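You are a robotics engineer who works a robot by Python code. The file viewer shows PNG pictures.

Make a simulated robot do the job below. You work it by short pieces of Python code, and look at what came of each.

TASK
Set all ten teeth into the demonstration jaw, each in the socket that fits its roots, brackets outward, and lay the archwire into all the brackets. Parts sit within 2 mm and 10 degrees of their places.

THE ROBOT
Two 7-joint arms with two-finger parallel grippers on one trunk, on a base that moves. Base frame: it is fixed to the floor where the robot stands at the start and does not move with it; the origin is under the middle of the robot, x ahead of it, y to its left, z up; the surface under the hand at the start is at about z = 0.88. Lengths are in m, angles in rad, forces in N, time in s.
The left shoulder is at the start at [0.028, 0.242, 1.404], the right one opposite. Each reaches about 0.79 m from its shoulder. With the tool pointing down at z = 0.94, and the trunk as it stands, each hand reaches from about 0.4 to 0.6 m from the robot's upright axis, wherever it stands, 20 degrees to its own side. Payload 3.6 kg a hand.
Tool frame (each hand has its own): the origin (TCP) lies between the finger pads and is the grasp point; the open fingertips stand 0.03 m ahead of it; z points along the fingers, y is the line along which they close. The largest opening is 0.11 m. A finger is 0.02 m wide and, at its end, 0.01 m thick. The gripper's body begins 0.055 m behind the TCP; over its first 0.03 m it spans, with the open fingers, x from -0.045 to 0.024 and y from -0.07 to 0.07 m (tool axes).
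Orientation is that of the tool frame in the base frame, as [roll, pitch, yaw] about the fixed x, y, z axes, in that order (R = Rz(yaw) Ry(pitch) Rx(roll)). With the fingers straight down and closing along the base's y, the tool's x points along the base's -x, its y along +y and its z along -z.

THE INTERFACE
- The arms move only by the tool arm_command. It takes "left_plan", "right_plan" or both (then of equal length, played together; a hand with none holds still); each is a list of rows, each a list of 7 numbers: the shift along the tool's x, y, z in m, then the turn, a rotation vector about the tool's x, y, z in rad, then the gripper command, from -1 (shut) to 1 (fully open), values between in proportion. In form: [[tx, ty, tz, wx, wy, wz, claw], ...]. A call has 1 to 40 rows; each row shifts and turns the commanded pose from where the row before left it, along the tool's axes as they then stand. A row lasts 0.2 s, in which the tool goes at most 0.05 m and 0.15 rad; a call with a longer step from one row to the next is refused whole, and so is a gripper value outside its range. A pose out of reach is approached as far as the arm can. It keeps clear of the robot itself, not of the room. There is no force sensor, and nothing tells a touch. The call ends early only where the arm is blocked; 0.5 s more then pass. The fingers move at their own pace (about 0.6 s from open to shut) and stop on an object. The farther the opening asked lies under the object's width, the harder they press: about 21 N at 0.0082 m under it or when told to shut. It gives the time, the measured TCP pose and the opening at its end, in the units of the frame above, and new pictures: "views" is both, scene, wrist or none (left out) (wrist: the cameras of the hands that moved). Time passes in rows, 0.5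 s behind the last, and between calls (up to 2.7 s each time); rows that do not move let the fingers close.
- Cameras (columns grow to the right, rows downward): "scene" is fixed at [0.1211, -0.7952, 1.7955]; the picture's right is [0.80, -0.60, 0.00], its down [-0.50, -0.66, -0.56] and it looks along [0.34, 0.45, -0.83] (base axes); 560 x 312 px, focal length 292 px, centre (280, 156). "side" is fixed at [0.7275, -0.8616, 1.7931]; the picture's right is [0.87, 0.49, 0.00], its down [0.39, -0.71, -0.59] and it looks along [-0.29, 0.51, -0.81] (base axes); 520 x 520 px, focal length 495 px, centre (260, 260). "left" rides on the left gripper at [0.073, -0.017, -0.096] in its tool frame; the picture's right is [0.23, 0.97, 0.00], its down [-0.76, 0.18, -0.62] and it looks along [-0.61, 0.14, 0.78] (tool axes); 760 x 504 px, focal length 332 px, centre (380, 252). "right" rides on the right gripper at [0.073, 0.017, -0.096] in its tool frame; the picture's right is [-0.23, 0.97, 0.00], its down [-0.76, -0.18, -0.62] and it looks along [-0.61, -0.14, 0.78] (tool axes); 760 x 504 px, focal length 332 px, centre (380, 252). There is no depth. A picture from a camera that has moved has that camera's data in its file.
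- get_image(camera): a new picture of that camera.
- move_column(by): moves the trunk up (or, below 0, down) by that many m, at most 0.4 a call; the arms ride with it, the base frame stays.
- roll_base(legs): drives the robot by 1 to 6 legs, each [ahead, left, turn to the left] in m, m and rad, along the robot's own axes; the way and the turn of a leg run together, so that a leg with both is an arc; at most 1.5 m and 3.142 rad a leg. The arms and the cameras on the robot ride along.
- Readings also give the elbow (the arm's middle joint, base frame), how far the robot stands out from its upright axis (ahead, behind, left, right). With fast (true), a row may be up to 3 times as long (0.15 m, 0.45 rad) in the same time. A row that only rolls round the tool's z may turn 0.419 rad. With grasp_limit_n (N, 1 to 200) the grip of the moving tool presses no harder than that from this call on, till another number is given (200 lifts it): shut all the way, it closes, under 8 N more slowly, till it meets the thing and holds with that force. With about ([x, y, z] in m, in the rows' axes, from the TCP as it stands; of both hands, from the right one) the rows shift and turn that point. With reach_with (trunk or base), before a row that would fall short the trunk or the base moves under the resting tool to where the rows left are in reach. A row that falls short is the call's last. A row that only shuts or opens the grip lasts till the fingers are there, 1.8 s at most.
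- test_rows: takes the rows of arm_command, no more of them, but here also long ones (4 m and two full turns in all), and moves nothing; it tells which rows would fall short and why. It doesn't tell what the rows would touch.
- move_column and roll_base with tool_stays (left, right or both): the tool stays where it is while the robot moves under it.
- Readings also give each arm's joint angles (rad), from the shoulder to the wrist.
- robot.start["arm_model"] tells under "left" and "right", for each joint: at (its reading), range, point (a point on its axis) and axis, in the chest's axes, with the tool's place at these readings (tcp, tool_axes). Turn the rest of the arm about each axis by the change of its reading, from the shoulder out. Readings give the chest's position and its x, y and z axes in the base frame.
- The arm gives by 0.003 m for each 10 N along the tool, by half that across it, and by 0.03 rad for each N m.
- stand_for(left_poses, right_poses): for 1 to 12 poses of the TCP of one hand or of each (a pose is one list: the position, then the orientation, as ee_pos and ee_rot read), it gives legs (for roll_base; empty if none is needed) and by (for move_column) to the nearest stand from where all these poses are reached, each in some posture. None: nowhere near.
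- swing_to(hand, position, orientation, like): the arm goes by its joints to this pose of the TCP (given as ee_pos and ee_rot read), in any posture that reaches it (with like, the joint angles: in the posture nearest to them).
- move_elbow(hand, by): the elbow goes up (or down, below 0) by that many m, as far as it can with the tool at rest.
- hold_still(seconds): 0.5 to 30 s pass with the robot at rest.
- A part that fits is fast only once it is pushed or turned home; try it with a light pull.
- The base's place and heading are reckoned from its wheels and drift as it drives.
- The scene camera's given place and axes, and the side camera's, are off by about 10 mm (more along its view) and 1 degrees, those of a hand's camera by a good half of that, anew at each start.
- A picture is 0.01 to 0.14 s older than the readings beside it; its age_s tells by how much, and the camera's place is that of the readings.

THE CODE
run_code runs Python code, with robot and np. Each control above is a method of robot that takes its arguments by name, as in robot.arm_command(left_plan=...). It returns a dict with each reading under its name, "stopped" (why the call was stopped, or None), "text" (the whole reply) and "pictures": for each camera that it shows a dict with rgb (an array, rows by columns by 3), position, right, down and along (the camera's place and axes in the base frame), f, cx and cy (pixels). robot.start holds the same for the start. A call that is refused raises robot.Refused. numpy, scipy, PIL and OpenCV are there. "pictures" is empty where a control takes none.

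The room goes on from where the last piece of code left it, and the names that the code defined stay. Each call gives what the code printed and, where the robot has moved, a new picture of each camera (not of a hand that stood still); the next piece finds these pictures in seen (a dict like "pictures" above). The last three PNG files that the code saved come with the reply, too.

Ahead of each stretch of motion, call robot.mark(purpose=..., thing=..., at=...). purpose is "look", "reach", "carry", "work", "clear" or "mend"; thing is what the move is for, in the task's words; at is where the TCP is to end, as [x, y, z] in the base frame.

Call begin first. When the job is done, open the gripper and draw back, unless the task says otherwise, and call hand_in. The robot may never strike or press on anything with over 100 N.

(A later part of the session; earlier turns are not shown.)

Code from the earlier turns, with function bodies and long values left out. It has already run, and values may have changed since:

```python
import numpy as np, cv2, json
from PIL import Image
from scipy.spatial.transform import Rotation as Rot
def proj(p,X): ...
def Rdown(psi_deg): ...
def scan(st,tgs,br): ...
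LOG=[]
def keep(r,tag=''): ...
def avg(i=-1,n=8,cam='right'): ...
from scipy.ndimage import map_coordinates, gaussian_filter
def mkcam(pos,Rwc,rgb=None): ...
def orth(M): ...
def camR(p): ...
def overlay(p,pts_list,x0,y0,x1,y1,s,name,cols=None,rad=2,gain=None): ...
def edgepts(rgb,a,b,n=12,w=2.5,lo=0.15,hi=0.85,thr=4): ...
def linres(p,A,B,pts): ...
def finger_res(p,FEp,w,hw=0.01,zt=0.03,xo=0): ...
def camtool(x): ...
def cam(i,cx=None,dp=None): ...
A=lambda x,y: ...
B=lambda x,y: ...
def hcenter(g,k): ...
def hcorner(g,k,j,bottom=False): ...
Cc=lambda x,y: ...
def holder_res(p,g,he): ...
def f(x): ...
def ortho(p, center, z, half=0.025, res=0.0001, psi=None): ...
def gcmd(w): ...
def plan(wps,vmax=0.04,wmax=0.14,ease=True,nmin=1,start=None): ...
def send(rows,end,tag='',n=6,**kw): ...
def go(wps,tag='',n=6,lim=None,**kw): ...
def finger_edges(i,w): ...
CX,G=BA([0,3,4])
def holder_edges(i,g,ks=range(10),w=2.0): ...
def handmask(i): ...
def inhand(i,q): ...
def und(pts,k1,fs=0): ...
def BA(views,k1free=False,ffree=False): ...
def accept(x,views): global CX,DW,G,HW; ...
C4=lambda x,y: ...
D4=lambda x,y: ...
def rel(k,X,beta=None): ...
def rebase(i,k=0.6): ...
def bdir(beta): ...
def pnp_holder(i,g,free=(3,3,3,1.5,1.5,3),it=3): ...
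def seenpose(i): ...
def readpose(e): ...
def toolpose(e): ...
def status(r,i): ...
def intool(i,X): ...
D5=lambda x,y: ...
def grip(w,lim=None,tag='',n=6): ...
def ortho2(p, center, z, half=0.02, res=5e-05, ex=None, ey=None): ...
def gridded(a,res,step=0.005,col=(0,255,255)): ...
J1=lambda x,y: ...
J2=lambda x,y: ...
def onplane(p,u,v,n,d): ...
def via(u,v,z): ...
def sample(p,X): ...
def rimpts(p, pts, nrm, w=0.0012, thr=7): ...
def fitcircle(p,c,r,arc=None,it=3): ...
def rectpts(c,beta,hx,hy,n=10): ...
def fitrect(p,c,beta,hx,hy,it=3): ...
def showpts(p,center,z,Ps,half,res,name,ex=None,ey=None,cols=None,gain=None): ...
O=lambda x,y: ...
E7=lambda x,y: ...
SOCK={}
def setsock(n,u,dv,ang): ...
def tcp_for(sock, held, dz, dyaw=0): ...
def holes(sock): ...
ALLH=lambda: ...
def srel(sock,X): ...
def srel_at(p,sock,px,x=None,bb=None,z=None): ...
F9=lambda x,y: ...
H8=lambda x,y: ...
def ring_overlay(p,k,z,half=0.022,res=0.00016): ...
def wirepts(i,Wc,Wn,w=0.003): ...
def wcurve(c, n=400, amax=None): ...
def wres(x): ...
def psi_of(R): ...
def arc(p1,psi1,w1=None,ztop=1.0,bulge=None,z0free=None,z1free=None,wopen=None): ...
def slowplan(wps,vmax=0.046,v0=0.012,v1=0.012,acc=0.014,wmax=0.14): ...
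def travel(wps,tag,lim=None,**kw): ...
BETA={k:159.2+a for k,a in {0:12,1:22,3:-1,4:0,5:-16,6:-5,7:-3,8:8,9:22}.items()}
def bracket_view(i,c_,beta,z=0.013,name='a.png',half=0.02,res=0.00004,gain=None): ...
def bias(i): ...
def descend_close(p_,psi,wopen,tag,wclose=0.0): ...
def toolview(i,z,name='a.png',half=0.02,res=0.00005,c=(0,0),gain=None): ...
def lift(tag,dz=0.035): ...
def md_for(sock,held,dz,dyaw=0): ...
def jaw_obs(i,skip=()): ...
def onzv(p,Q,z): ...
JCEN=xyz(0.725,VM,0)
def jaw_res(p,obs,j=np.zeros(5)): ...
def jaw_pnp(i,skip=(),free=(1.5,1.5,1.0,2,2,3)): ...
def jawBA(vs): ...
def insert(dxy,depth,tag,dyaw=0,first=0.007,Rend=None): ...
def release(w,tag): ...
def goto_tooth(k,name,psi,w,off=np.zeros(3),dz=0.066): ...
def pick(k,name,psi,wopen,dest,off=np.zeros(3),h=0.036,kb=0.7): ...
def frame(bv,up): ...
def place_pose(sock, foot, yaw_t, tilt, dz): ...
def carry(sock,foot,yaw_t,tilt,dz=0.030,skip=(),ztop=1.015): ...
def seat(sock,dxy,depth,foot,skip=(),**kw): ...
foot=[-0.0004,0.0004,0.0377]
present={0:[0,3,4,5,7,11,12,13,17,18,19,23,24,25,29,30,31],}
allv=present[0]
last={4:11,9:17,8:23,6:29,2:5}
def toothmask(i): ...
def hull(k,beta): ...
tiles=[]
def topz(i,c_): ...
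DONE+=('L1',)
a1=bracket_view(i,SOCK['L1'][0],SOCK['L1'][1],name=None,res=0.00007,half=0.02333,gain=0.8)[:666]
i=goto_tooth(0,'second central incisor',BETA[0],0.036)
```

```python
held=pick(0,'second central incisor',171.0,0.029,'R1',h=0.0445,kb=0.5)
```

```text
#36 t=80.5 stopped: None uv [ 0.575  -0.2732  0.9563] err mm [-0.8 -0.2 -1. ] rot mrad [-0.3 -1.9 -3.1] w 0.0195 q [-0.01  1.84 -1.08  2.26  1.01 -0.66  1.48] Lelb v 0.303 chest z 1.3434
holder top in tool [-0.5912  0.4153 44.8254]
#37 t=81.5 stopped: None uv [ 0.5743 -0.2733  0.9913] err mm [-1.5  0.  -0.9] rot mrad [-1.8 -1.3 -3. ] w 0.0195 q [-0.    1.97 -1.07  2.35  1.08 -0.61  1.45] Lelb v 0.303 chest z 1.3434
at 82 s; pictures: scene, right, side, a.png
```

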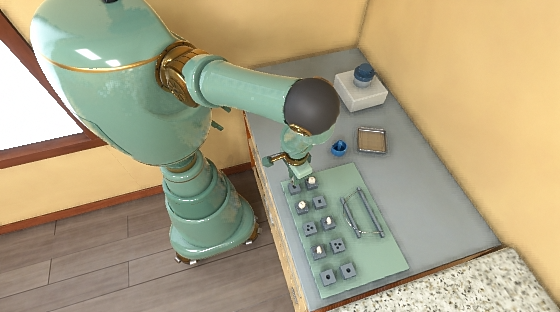

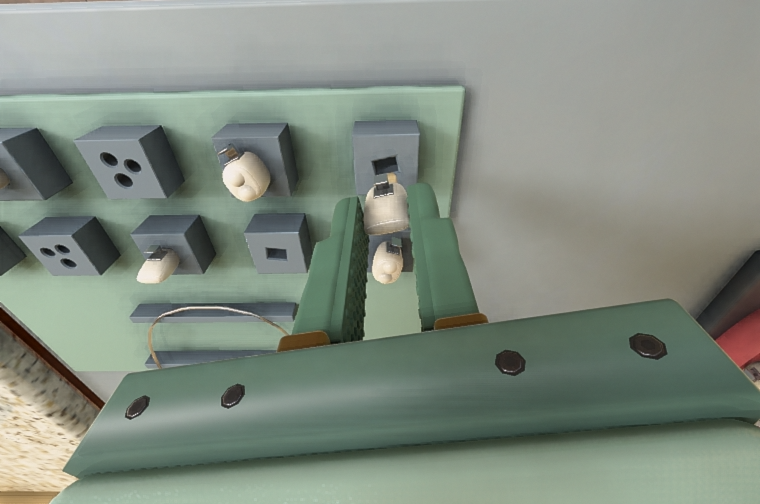

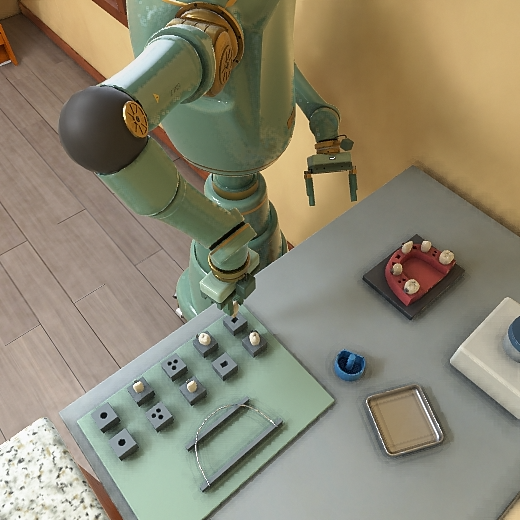

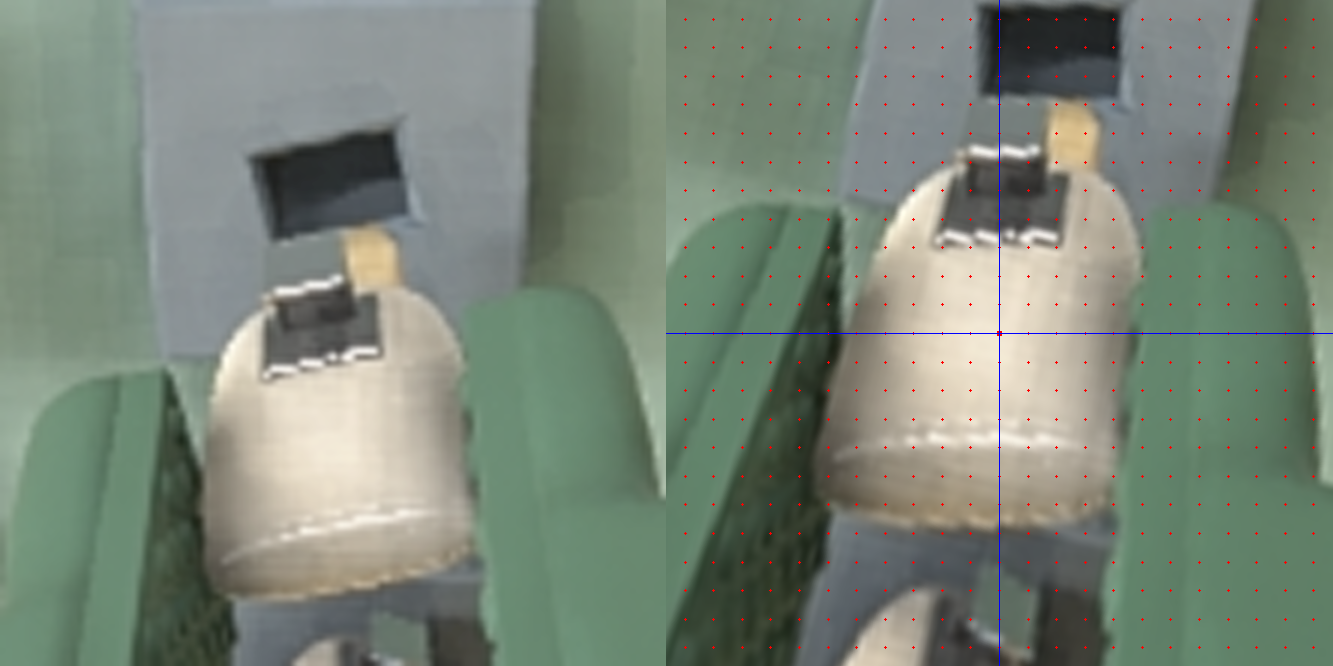

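```python
def carry(sock,foot,yaw_t,tilt,dz=0.030,skip=(),psi_add=0):
    pI,RI=place_pose(sock,foot,yaw_t,tilt,dz);ps=psi_of(RI)+psi_add;zfree=0.951+0.022+foot[2]
    w=arc(pI,ps,ztop=zfree+0.015,z1free=zfree-0.004);dR=Rot.from_matrix(RI@Rdown(ps).T).as_rotvec()
    w=[(p_,Rot.from_rotvec(dR*min(1,2*(k+1)/len(w))).as_matrix()@R_,g_) for k,(p_,R_,g_) in enumerate(w)]
    i=travel(w,'over '+sock,v1=0.006,acc=0.010)
    if i is None: return
    jaw_pnp(i,skip=skip)
    pos,R=seenpose(i);d=SOCK[sock][0]-(pos+R@np.array(foot));print('bias',bias(i)*1e3,'socket minus foot, tool axes',d@R*1e3)
    overlay(cam(i),[ALLH()],310,110,470,260,7,'a.png',cols=[(0,255,255)],rad=1,gain=0.8);return i
foot=[-0.0007,0.0001,0.0448]
i=carry('R1',foot,0.5,(0,0),dz=0.029,skip=DONE)
```

```text
#38 t=85.1 stopped: None uv [0.6921 0.0921 0.9938] err mm [ 1.4 -1.  -1.5] rot mrad [-1.2 -3.2 -0. ] w 0.0195 q [ 0.73  0.56 -0.83  1.7   1.66 -2.23  1.96] Lelb v 0.299 chest z 1.3442
jaw fit #38 ['LP', 'L2', 'R2', 'R1'] dp [-0.55 -0.75  0.25 -0.14 -0.46 -0.81] rms mm 0.23
bias [ 0.025  -1.1393 -0.3647] socket minus foot, tool axes [ 0.3697  1.1354 28.6357]
at 85 s; pictures: scene, right, side, a.png
```

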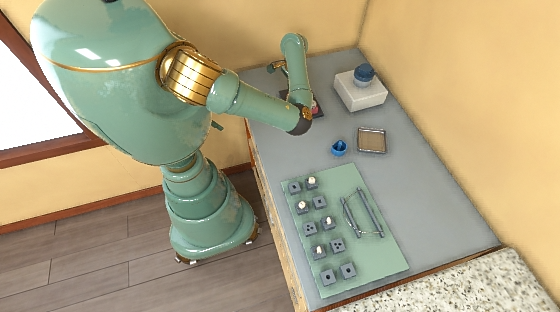

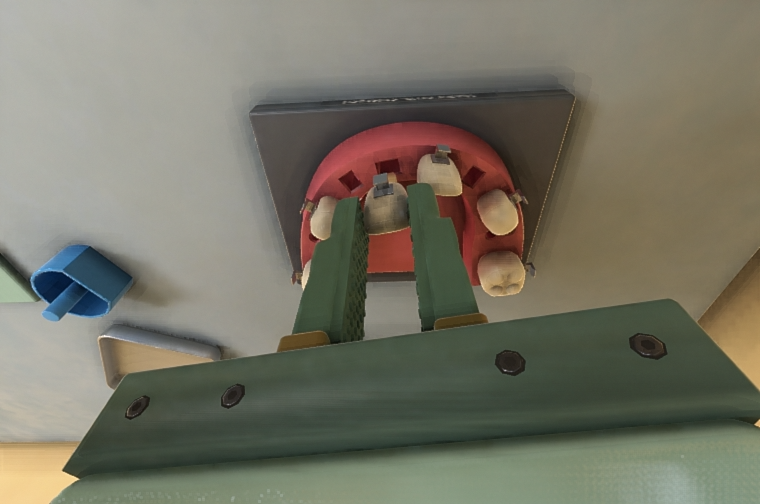

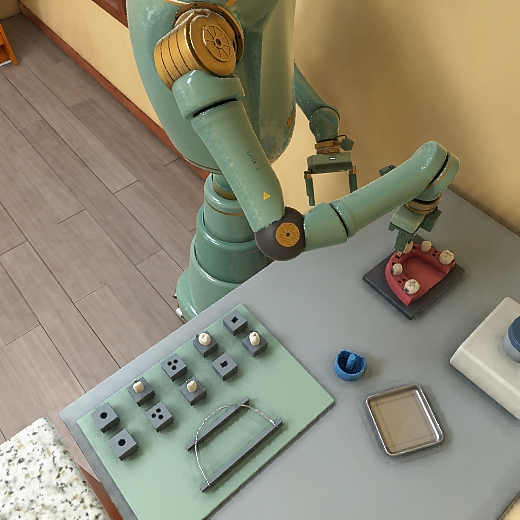

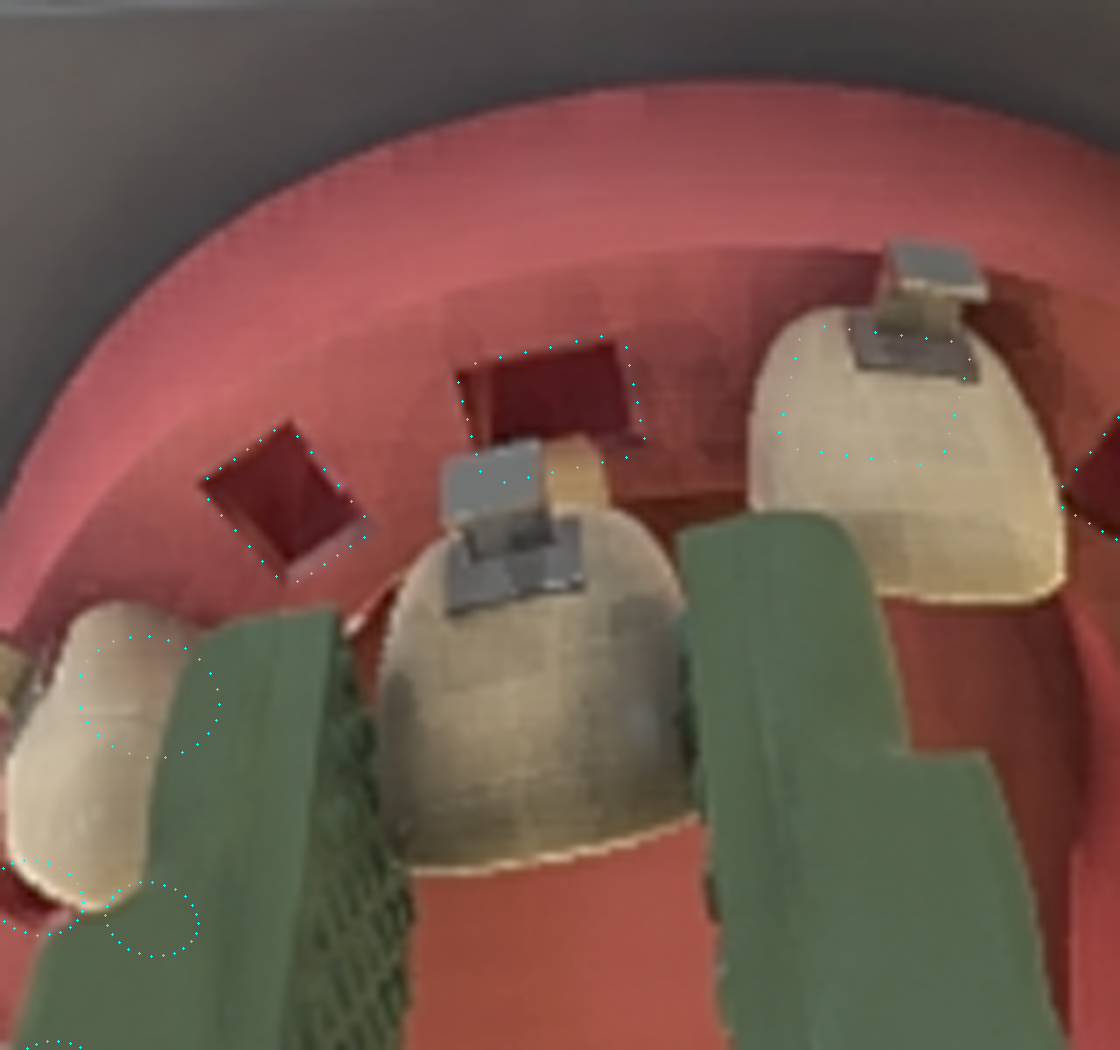

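```python
i=insert((0.3,1.0),0.0152,'R1 part',first=0.006);LOG[i]['contact']=False;jaw_pnp(i,skip=DONE+('R1',));print('socket in tool',intool(i,SOCK['R1'][0])*1e3)
a1=overlay(cam(i),[ALLH()],330,140,470,260,5,None,cols=[(0,255,255)],rad=1,gain=0.8)
sk=intool(i,SOCK['R1'][0])
if abs(sk[0]-foot[0])<0.0013 and abs(sk[1]-foot[1])<0.0013:
    i=release(0.026,'second central incisor');LOG[i]['dp']=LOG[i-1]['dp'].copy();jaw_pnp(i,skip=DONE+('R1',))
    a2=bracket_view(i,SOCK['R1'][0],SOCK['R1'][1],name=None,res=0.00008,half=0.024,gain=0.8)
    a1=np.concatenate([a1,a2[:600]],1)
Image.fromarray(a1).save('a.png')
```

```text
#39 t=86.4 stopped: None uv [0.6904 0.0927 0.9797] err mm [ 0.2 -0.8 -0.4] rot mrad [-0.7 -2.5 -1. ] w 0.0195 q [ 0.71  0.55 -0.82  1.67  1.6  -2.19  1.92] Lelb v 0.299 chest z 1.3442
jaw fit #39 ['L2', 'R2'] dp [-0.52 -1.02  0.93  0.14 -0.03 -0.46] rms mm 0.23
socket in tool [-1.1171  0.501  59.3768]
#40 t=87.0 stopped: None uv [0.6907 0.0928 0.9794] err mm [ 0.5 -0.8 -0.7] rot mrad [-0.8 -2.1 -1.1] w 0.0256 q [ 0.71  0.55 -0.82  1.67  1.6  -2.19  1.92] Lelb v 0.299 chest z 1.3442
jaw fit #40 ['LP', 'L2', 'R2'] dp [-0.37 -1.03  0.72  0.61 -1.8   1.72] rms mm 0.35
at 87 s; pictures: scene, right, side, a.png
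```

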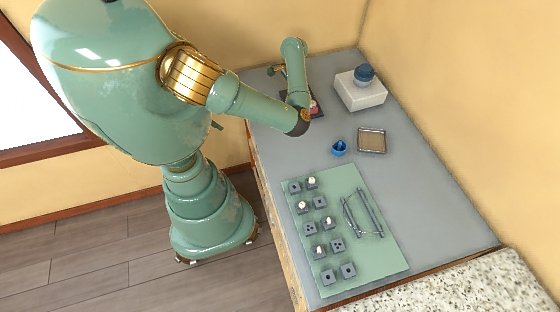

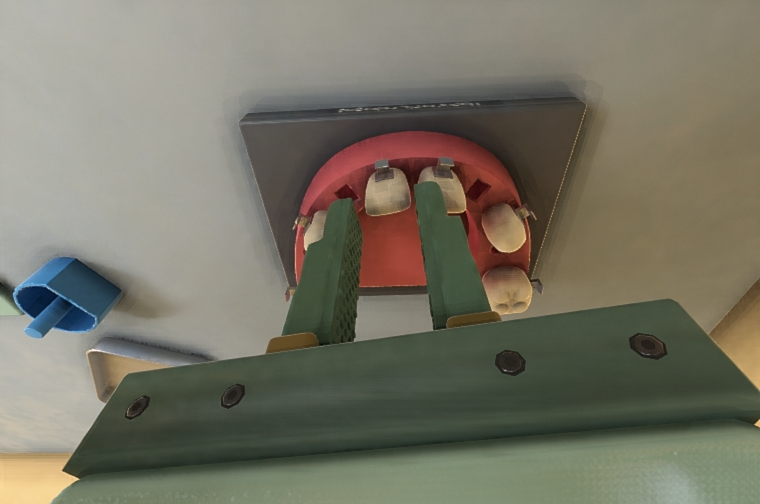

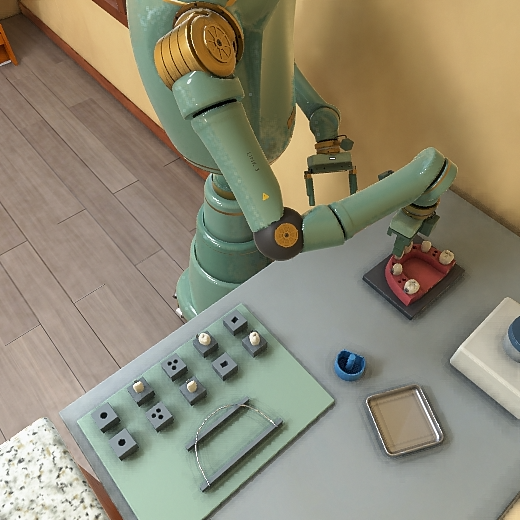

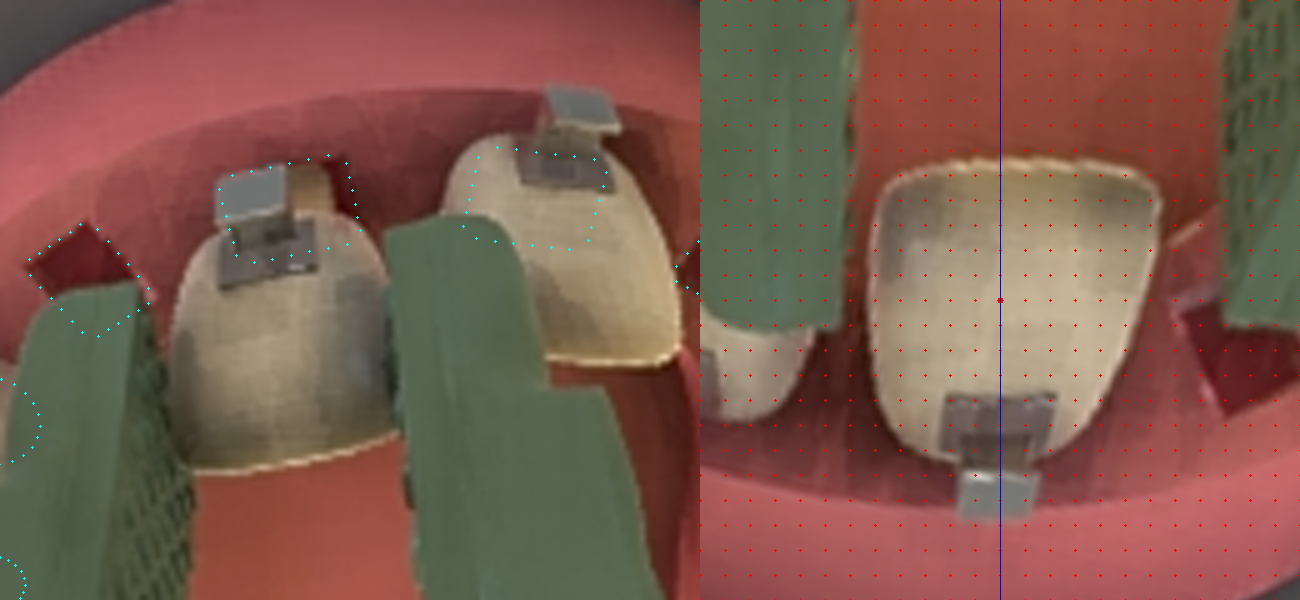

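```python
DONE+=('R1',)
def goto_tooth(k,name,psi,w,dz=0.066,h=0.042,beta=None):
    cT=hcenter(G,k)[0]
    robot.mark(purpose='reach',thing=name,at=(cT+[0,0,h]).tolist())
    i=travel(arc(cT+[0,0,dz],psi,w,ztop=1.003,z0free=0.986,z1free=0.99),'pre T%d'%k)
    if i is not None:
        print(pnp_holder(i,G),'bias',bias(i)*1e3);bracket_view(i,cT,BETA[k],res=0.00005)
    return i
i=goto_tooth(7,'first lateral incisor',BETA[7],0.031)
```

```text
#41 t=91.0 stopped: None uv [ 0.6376 -0.422   0.9794] err mm [0.6 0.4 1.6] rot mrad [ 0.1 -2.1 -2.9] w 0.0305 q [ 0.21  1.96 -1.38  1.81  2.1  -0.43  0.35] Lelb v 0.303 chest z 1.3438
(array([ 0.1785,  0.768 ,  0.066 , -1.5093,  1.0801, -1.5814]), np.float64(0.4680918421977447), 296) bias [0.4266 0.914  0.7069]
at 91 s; pictures: scene, right, side, a.png
```

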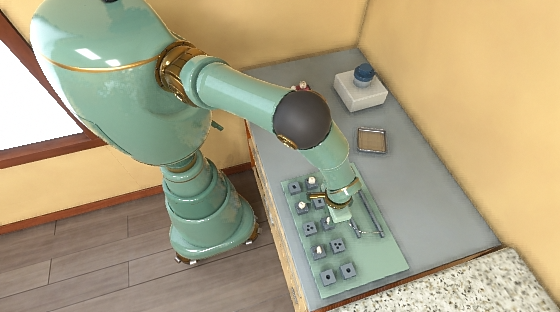

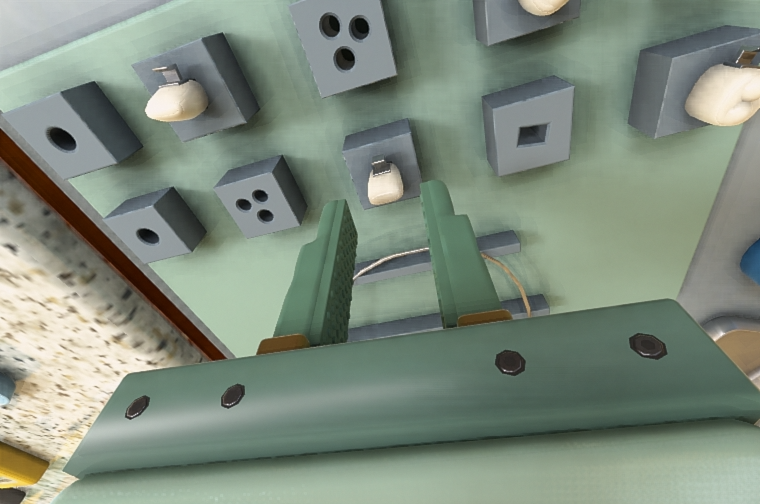

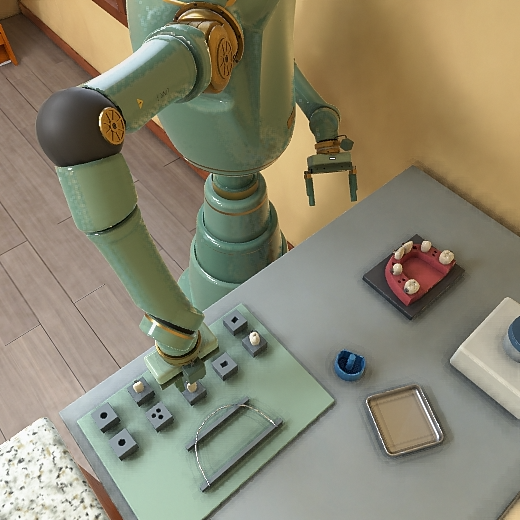

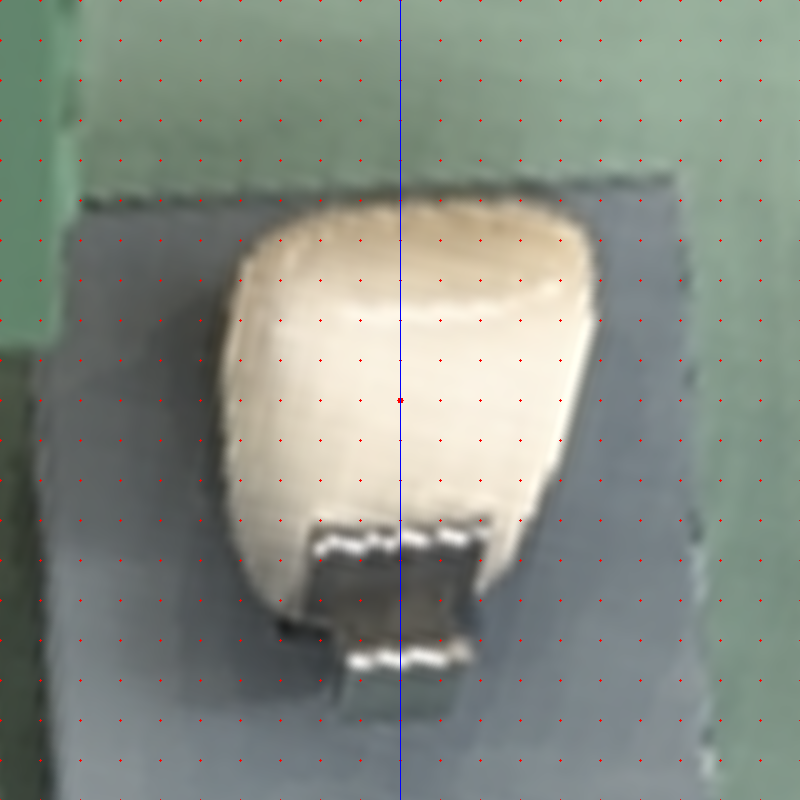

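```python
held=pick(7,'first lateral incisor',159.0,0.024,'R2',h=0.0435,kb=0.5)
```

```text
#42 t=92.3 stopped: None uv [ 0.6368 -0.4237  0.9564] err mm [-0.5 -0.4  1.4] rot mrad [ 2.   1.1 -3.7] w 0.0155 q [ 0.2   1.89 -1.4   1.76  2.07 -0.41  0.31] Lelb v 0.303 chest z 1.3438
holder top in tool [ 0.0152  0.6635 44.0483]
#43 t=93.3 stopped: None uv [ 0.6372 -0.4239  0.9913] err mm [-0.2 -0.8  1.4] rot mrad [ 1.1  0.3 -3.7] w 0.0154 q [ 0.24  1.99 -1.4   1.83  2.14 -0.46  0.28] Lelb v 0.303 chest z 1.3438
at 93 s; pictures: scene, right, side, a.png
```

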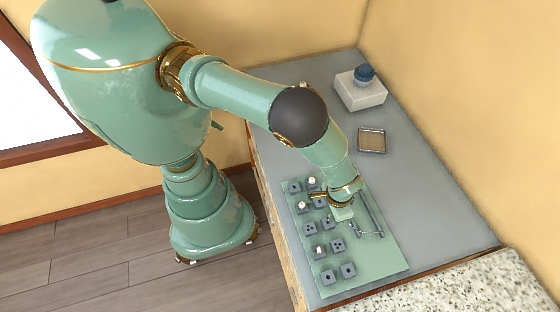

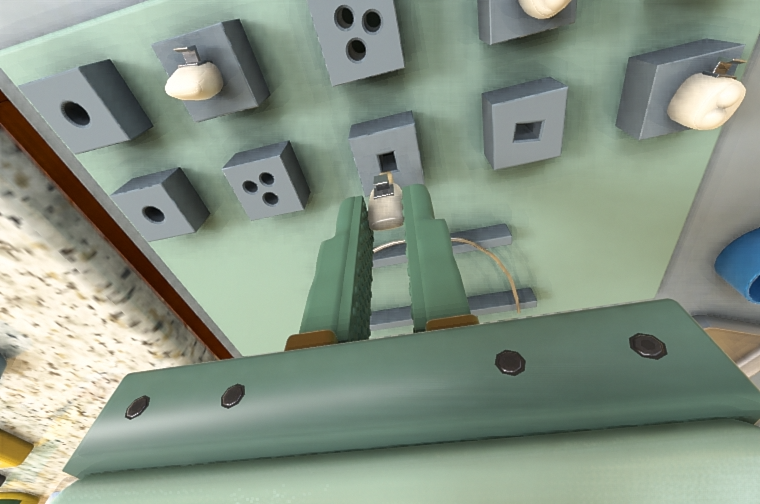

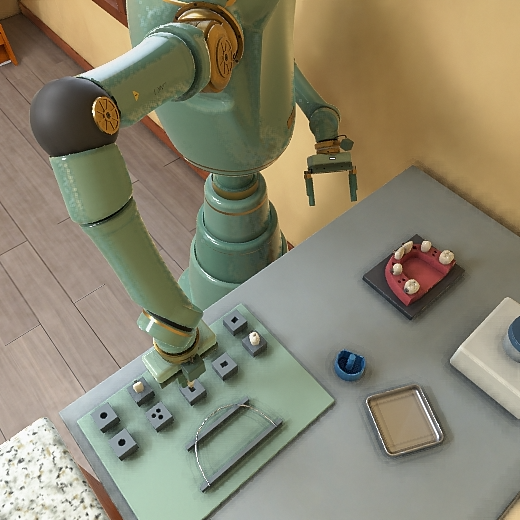

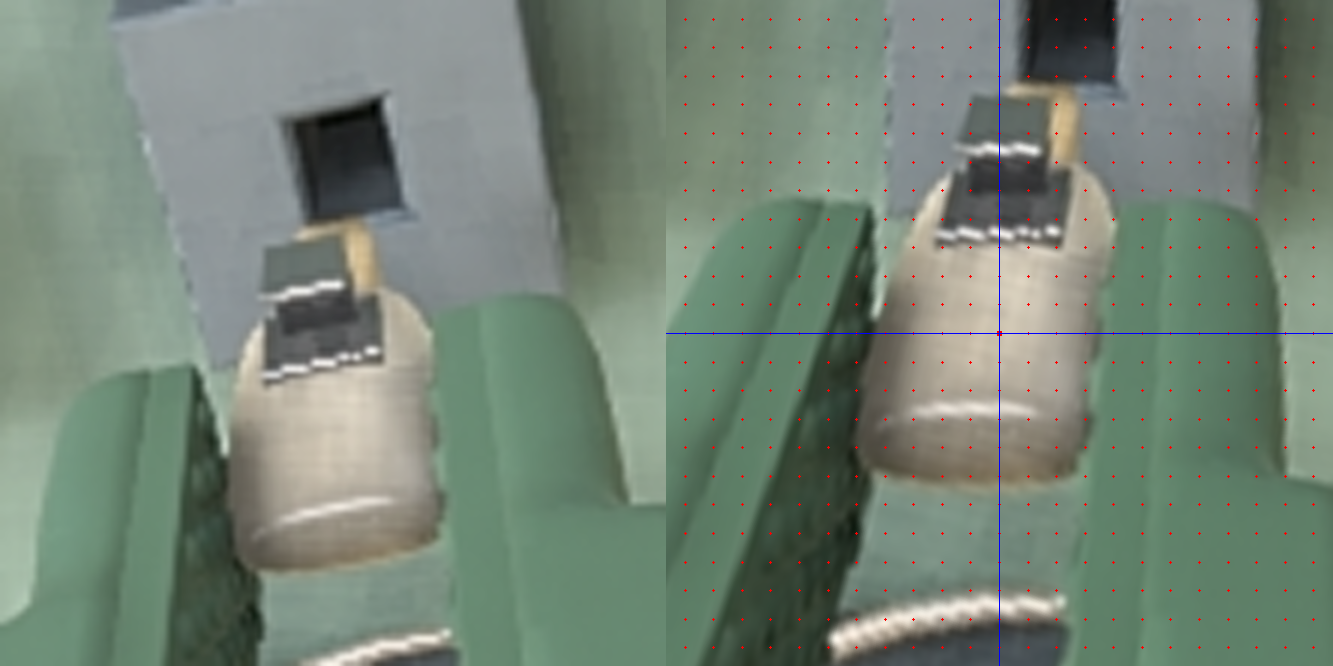

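```python
foot=[0.0,0.0,0.0440]
i=carry('R2',foot,0.0,(0,0),dz=0.029,skip=DONE)
```

```text
#44 t=97.9 stopped: None uv [0.6978 0.0699 0.9944] err mm [-0.9 -0.9 -0.1] rot mrad [-2.6  2.4 -1.9] w 0.0154 q [ 0.69  0.6  -0.77  1.72  1.67 -2.24  1.53] Lelb v 0.303 chest z 1.344
jaw fit #44 ['LP', 'RP', 'R2'] dp [-0.41 -1.37  0.31 -0.13 -0.79 -2.26] rms mm 0.28
bias [-0.7535 -1.7508  0.2834] socket minus foot, tool axes [-1.1303  1.6389 29.2812]
at 98 s; pictures: scene, right, side, a.png
```

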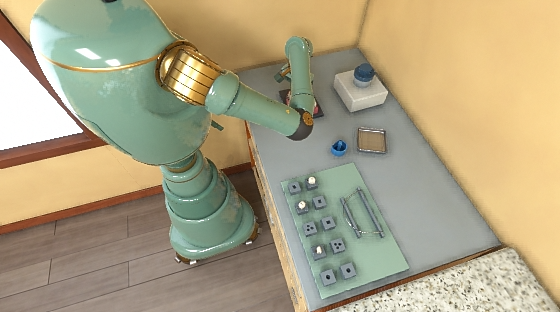

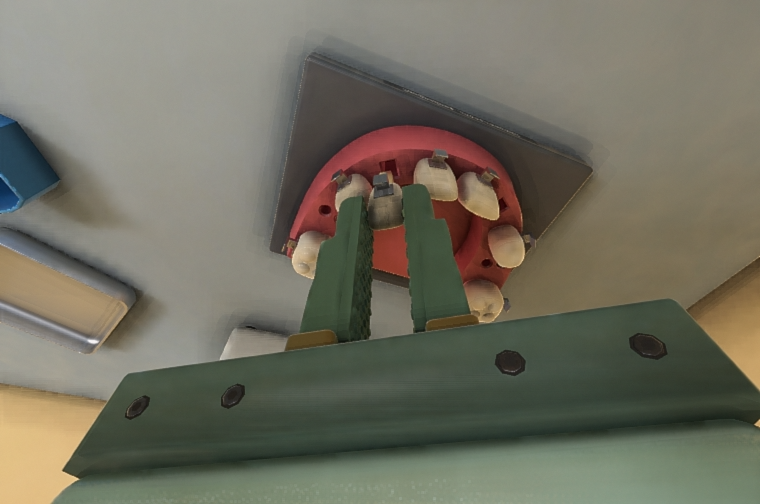

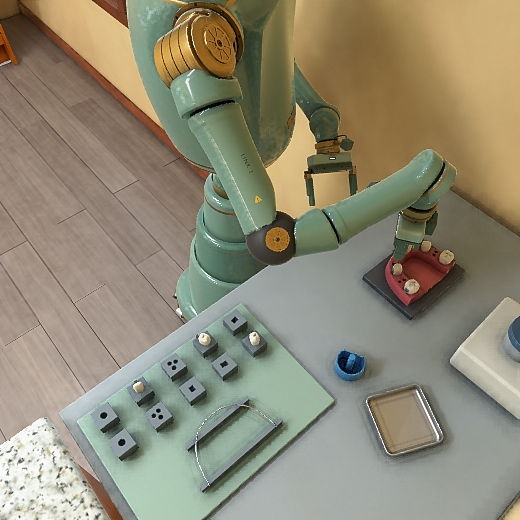

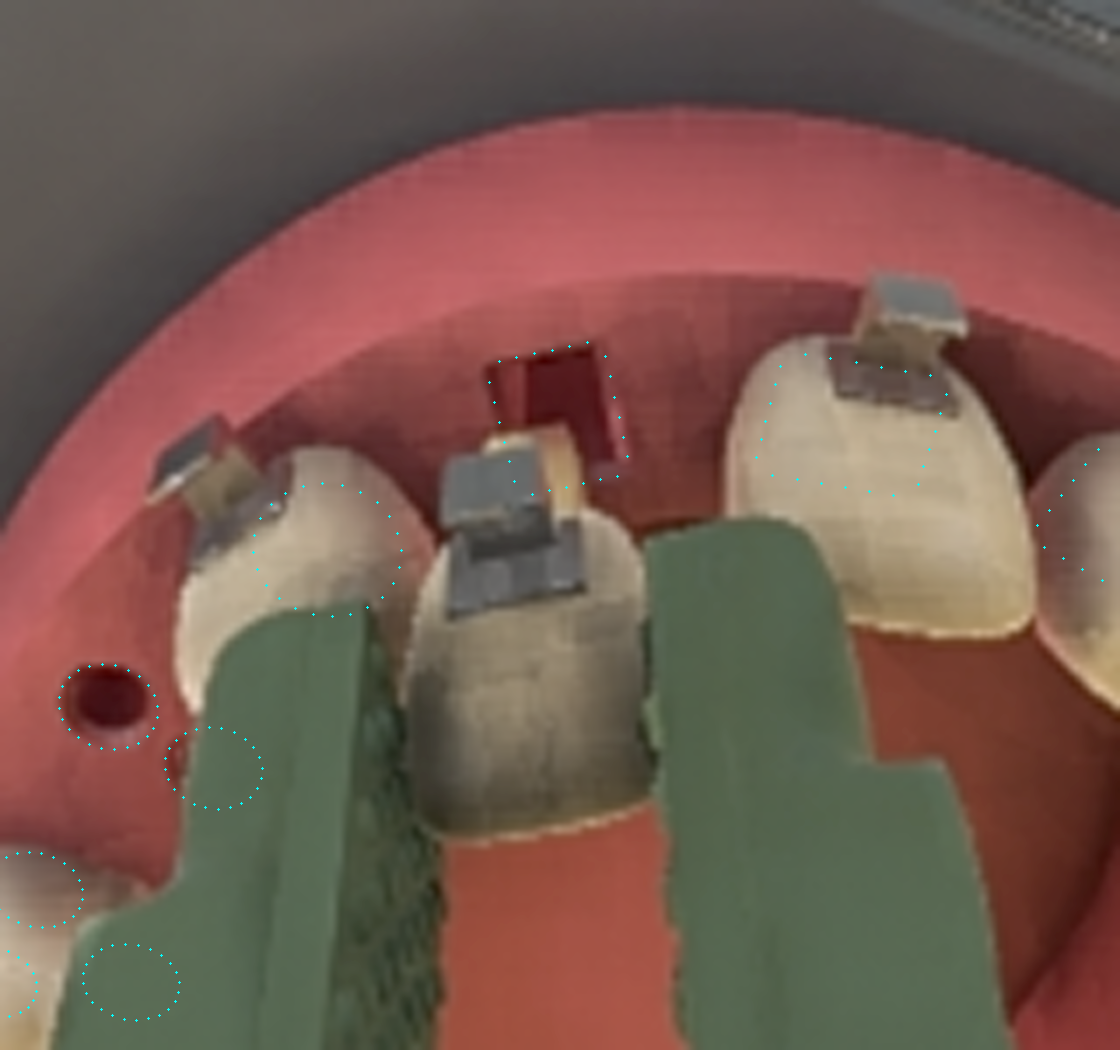

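```python
def slide_in(sock,dxy,depth,foot,wopen,name,tol=0.0013,first=0.006):
    i=insert(dxy,depth,sock+' part',first=first);LOG[i]['contact']=False;LOG[i]['dp']=LOG[i-1]['dp']*np.array([1,1,.5,1,1,1]);jaw_pnp(i,skip=DONE);sk=intool(i,SOCK[sock][0]);print('socket in tool',sk*1e3)
    a1=overlay(cam(i),[ALLH()],320,140,460,260,5,None,cols=[(0,255,255)],rad=1,gain=0.8)
    if abs(sk[0]-foot[0])<tol and abs(sk[1]-foot[1])<tol:
        i=release(wopen,name);LOG[i]['dp']=LOG[i-1]['dp'].copy()
        a1=np.concatenate([a1,bracket_view(i,SOCK[sock][0],SOCK[sock][1],name=None,res=0.00008,half=0.024,gain=0.8)[:600]],1)
    Image.fromarray(a1).save('a.png');return i
i=slide_in('R2',(-1.0,1.55),0.0155,foot,0.0215,'first lateral incisor')
```

```text
#45 t=99.1 stopped: None uv [0.699  0.0716 0.979 ] err mm [ 0.2 -1.5 -0. ] rot mrad [-0.9  3.2 -2.1] w 0.0154 q [ 0.66  0.59 -0.76  1.69  1.61 -2.2   1.48] Lelb v 0.303 chest z 1.344
jaw fit #45 ['LP', 'RP'] dp [-0.49 -1.63  0.25 -0.3   0.07  0.28] rms mm 0.19
socket in tool [ 0.0399  0.5831 57.732 ]
#46 t=100.5 stopped: None uv [0.6993 0.0723 0.9794] err mm [ 0.7 -1.   0.4] rot mrad [ 1.5  3.4 -1.5] w 0.0212 q [ 0.66  0.58 -0.76  1.69  1.61 -2.2   1.48] Lelb v 0.303 chest z 1.344
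at 101 s; pictures: scene, right, side, a.png
```

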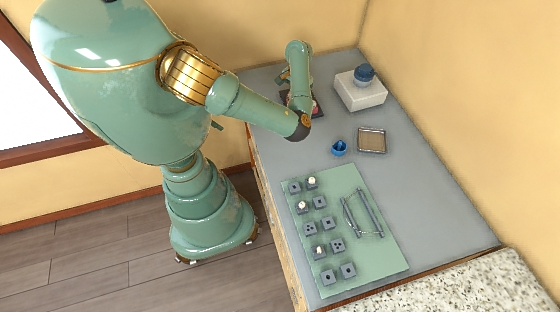

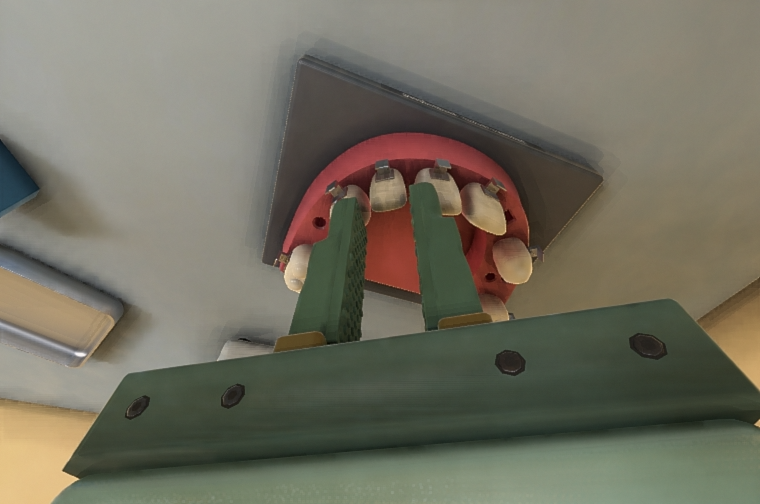

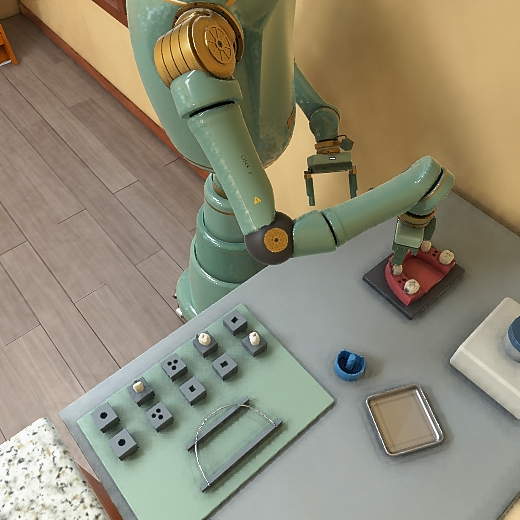

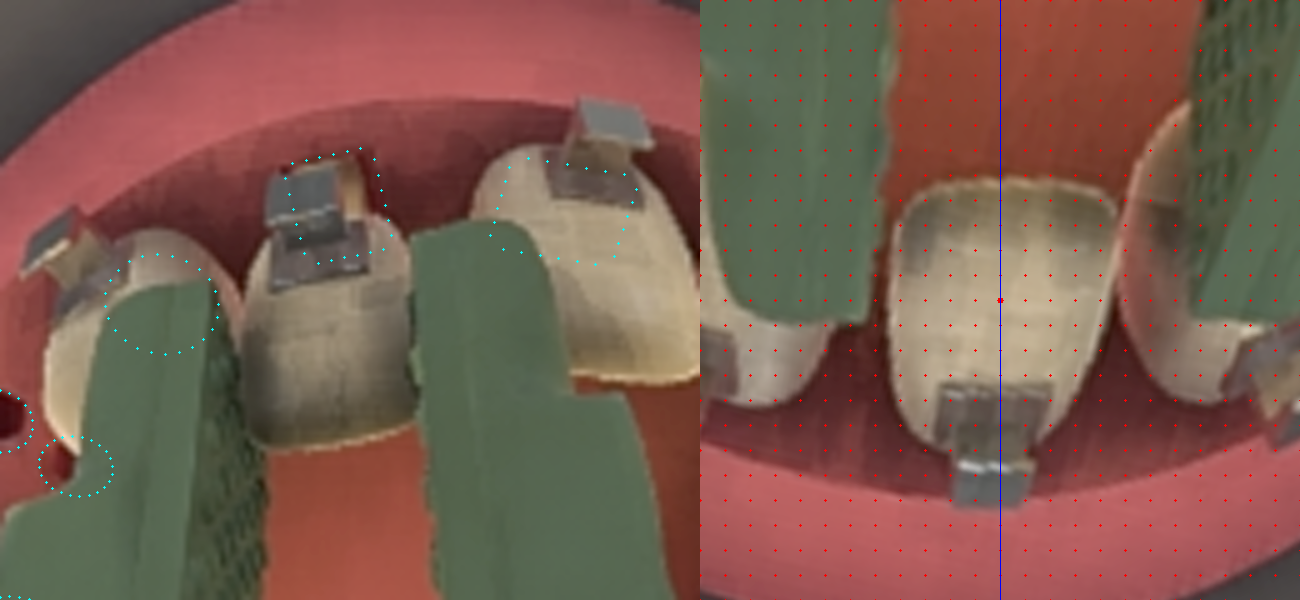

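```python
DONE+=('R2',)
sh=np.array([0.0003,0.0009,0])
for k in SOCK: SOCK[k]=(SOCK[k][0]+sh,SOCK[k][1])
JCEN=JCEN+sh
JV=[8,9,10,14,15,16,20,21,22,26,27,32,33,34,38,39,40,44,45,46]
for k in JV:
    if 'dp' in LOG[k]: LOG[k]['dp']=LOG[k]['dp']+np.r_[sh*1e3,0,0,0]
i=goto_tooth(3,'second lateral incisor',BETA[3],0.031)
```

```text
#47 t=104.3 stopped: None uv [ 0.5739 -0.4964  0.9788] err mm [-0.6  1.1  1. ] rot mrad [0.3 0.8 1.6] w 0.0308 q [ 0.62  2.03 -1.89  1.74  2.34 -0.42 -0.14] Lelb v 0.303 chest z 1.3434
(array([ 1.1707,  0.7305,  1.0075,  0.1225, -0.1833,  0.5275]), np.float64(0.3623366304942057), 261) bias [0.9257 1.186  1.4101]
at 104 s; pictures: scene, right, side, a.png
```

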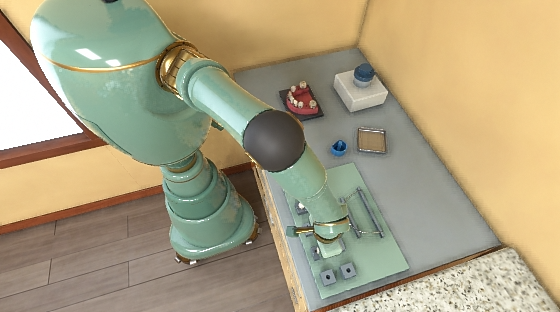

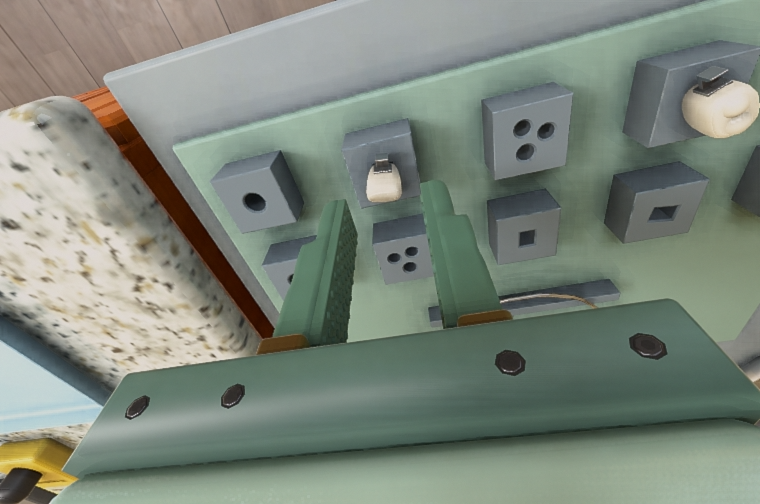

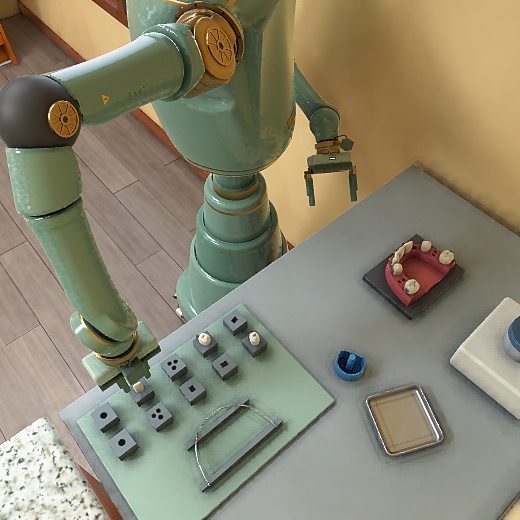

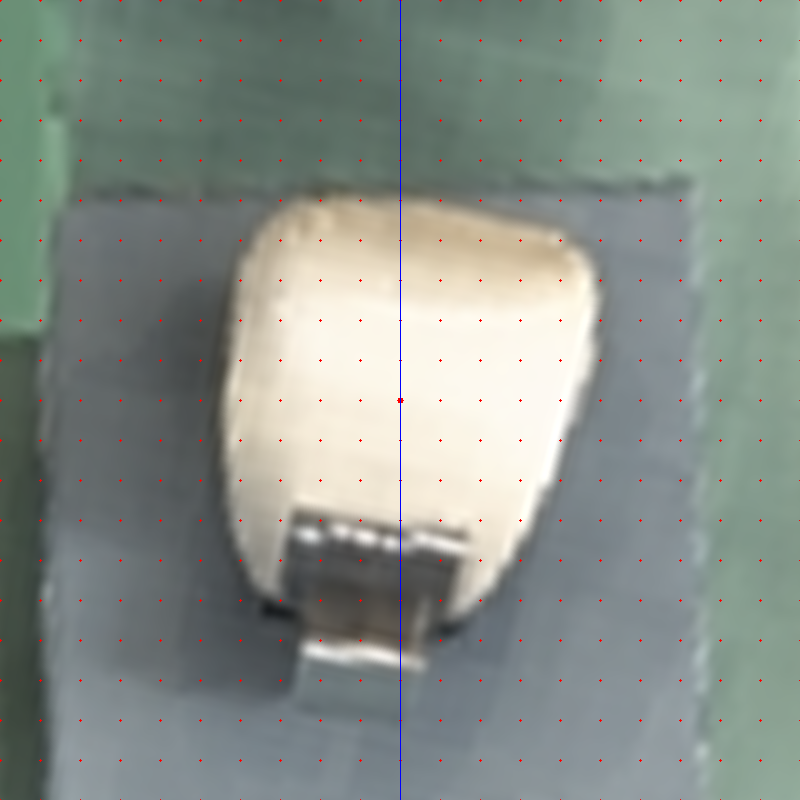

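```python
held=pick(3,'second lateral incisor',150.2,0.024,'L2',h=0.0437,kb=0.8)
```

```text
#48 t=105.9 stopped: None uv [ 0.5729 -0.4985  0.9559] err mm [-1.5  0.4  1.5] rot mrad [ 1.2  0.7 -0.5] w 0.0154 q [ 0.62  1.95 -1.94  1.68  2.39 -0.37 -0.07] Lelb v 0.3 chest z 1.3434
holder top in tool [-1.405   0.5445 43.7024]
#49 t=107.0 stopped: None uv [ 0.5746 -0.4993  0.9918] err mm [-0.2 -0.9  2.4] rot mrad [ 2.3  2.1 -0.2] w 0.0154 q [ 0.59  2.06 -1.86  1.75  2.39 -0.44 -0.04] Lelb v 0.3 chest z 1.3434
at 107 s; pictures: scene, right, side, a.png
```

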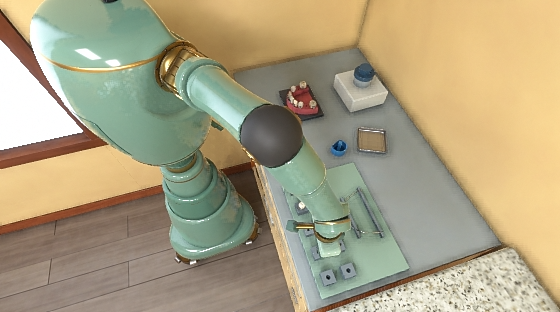

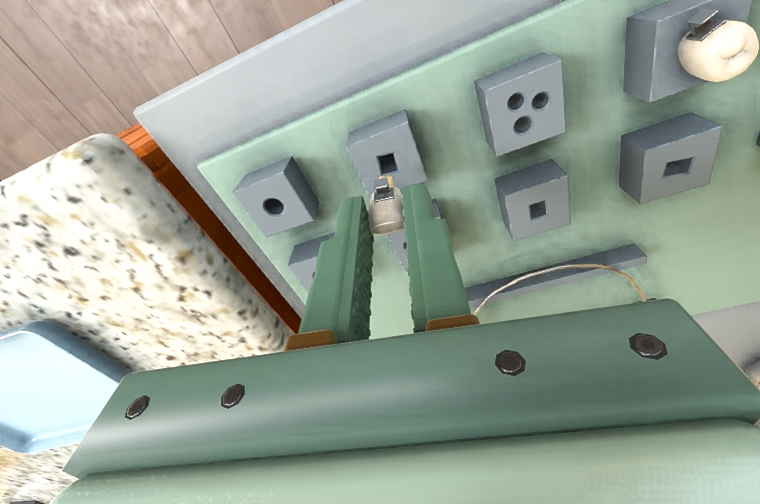

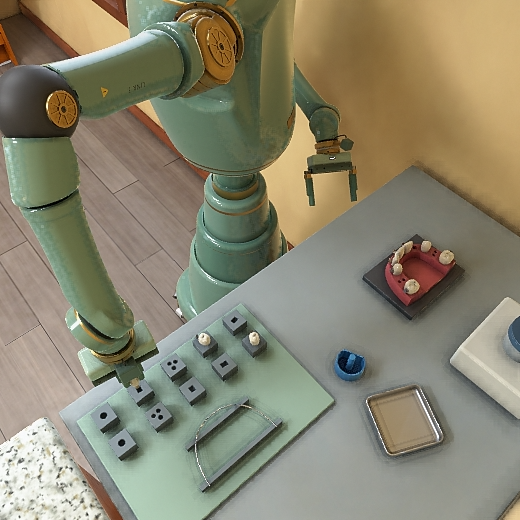

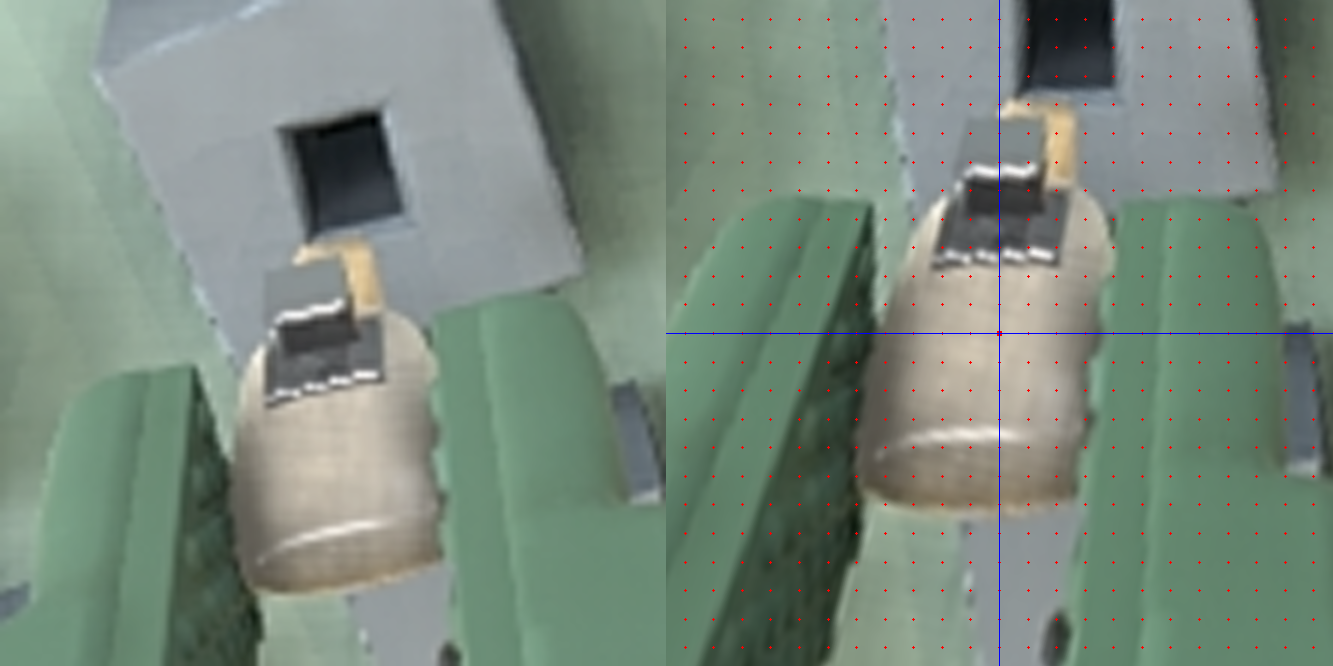

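```python
foot=[-0.0015,-0.0002,0.0437]
i=carry('L2',foot,-0.5,(0,0),dz=0.029,skip=DONE)
```

```text
#50 t=112.0 stopped: None uv [0.6993 0.1384 0.9945] err mm [ 0.9 -3.2  0.3] rot mrad [-0.2  3.8  0.7] w 0.0153 q [ 0.94  0.5  -1.06  1.51  1.66 -2.04  2.68] Lelb v 0.304 chest z 1.3439
jaw fit #50 ['LP', 'LP', 'L2'] dp [ 1.03  0.53  1.13 -0.06 -0.63 -0.84] rms mm 0.28
bias [ 1.3794 -0.7604  1.2465] socket minus foot, tool axes [ 1.3858 -0.6276 30.2472]
at 112 s; pictures: scene, right, side, a.png
```

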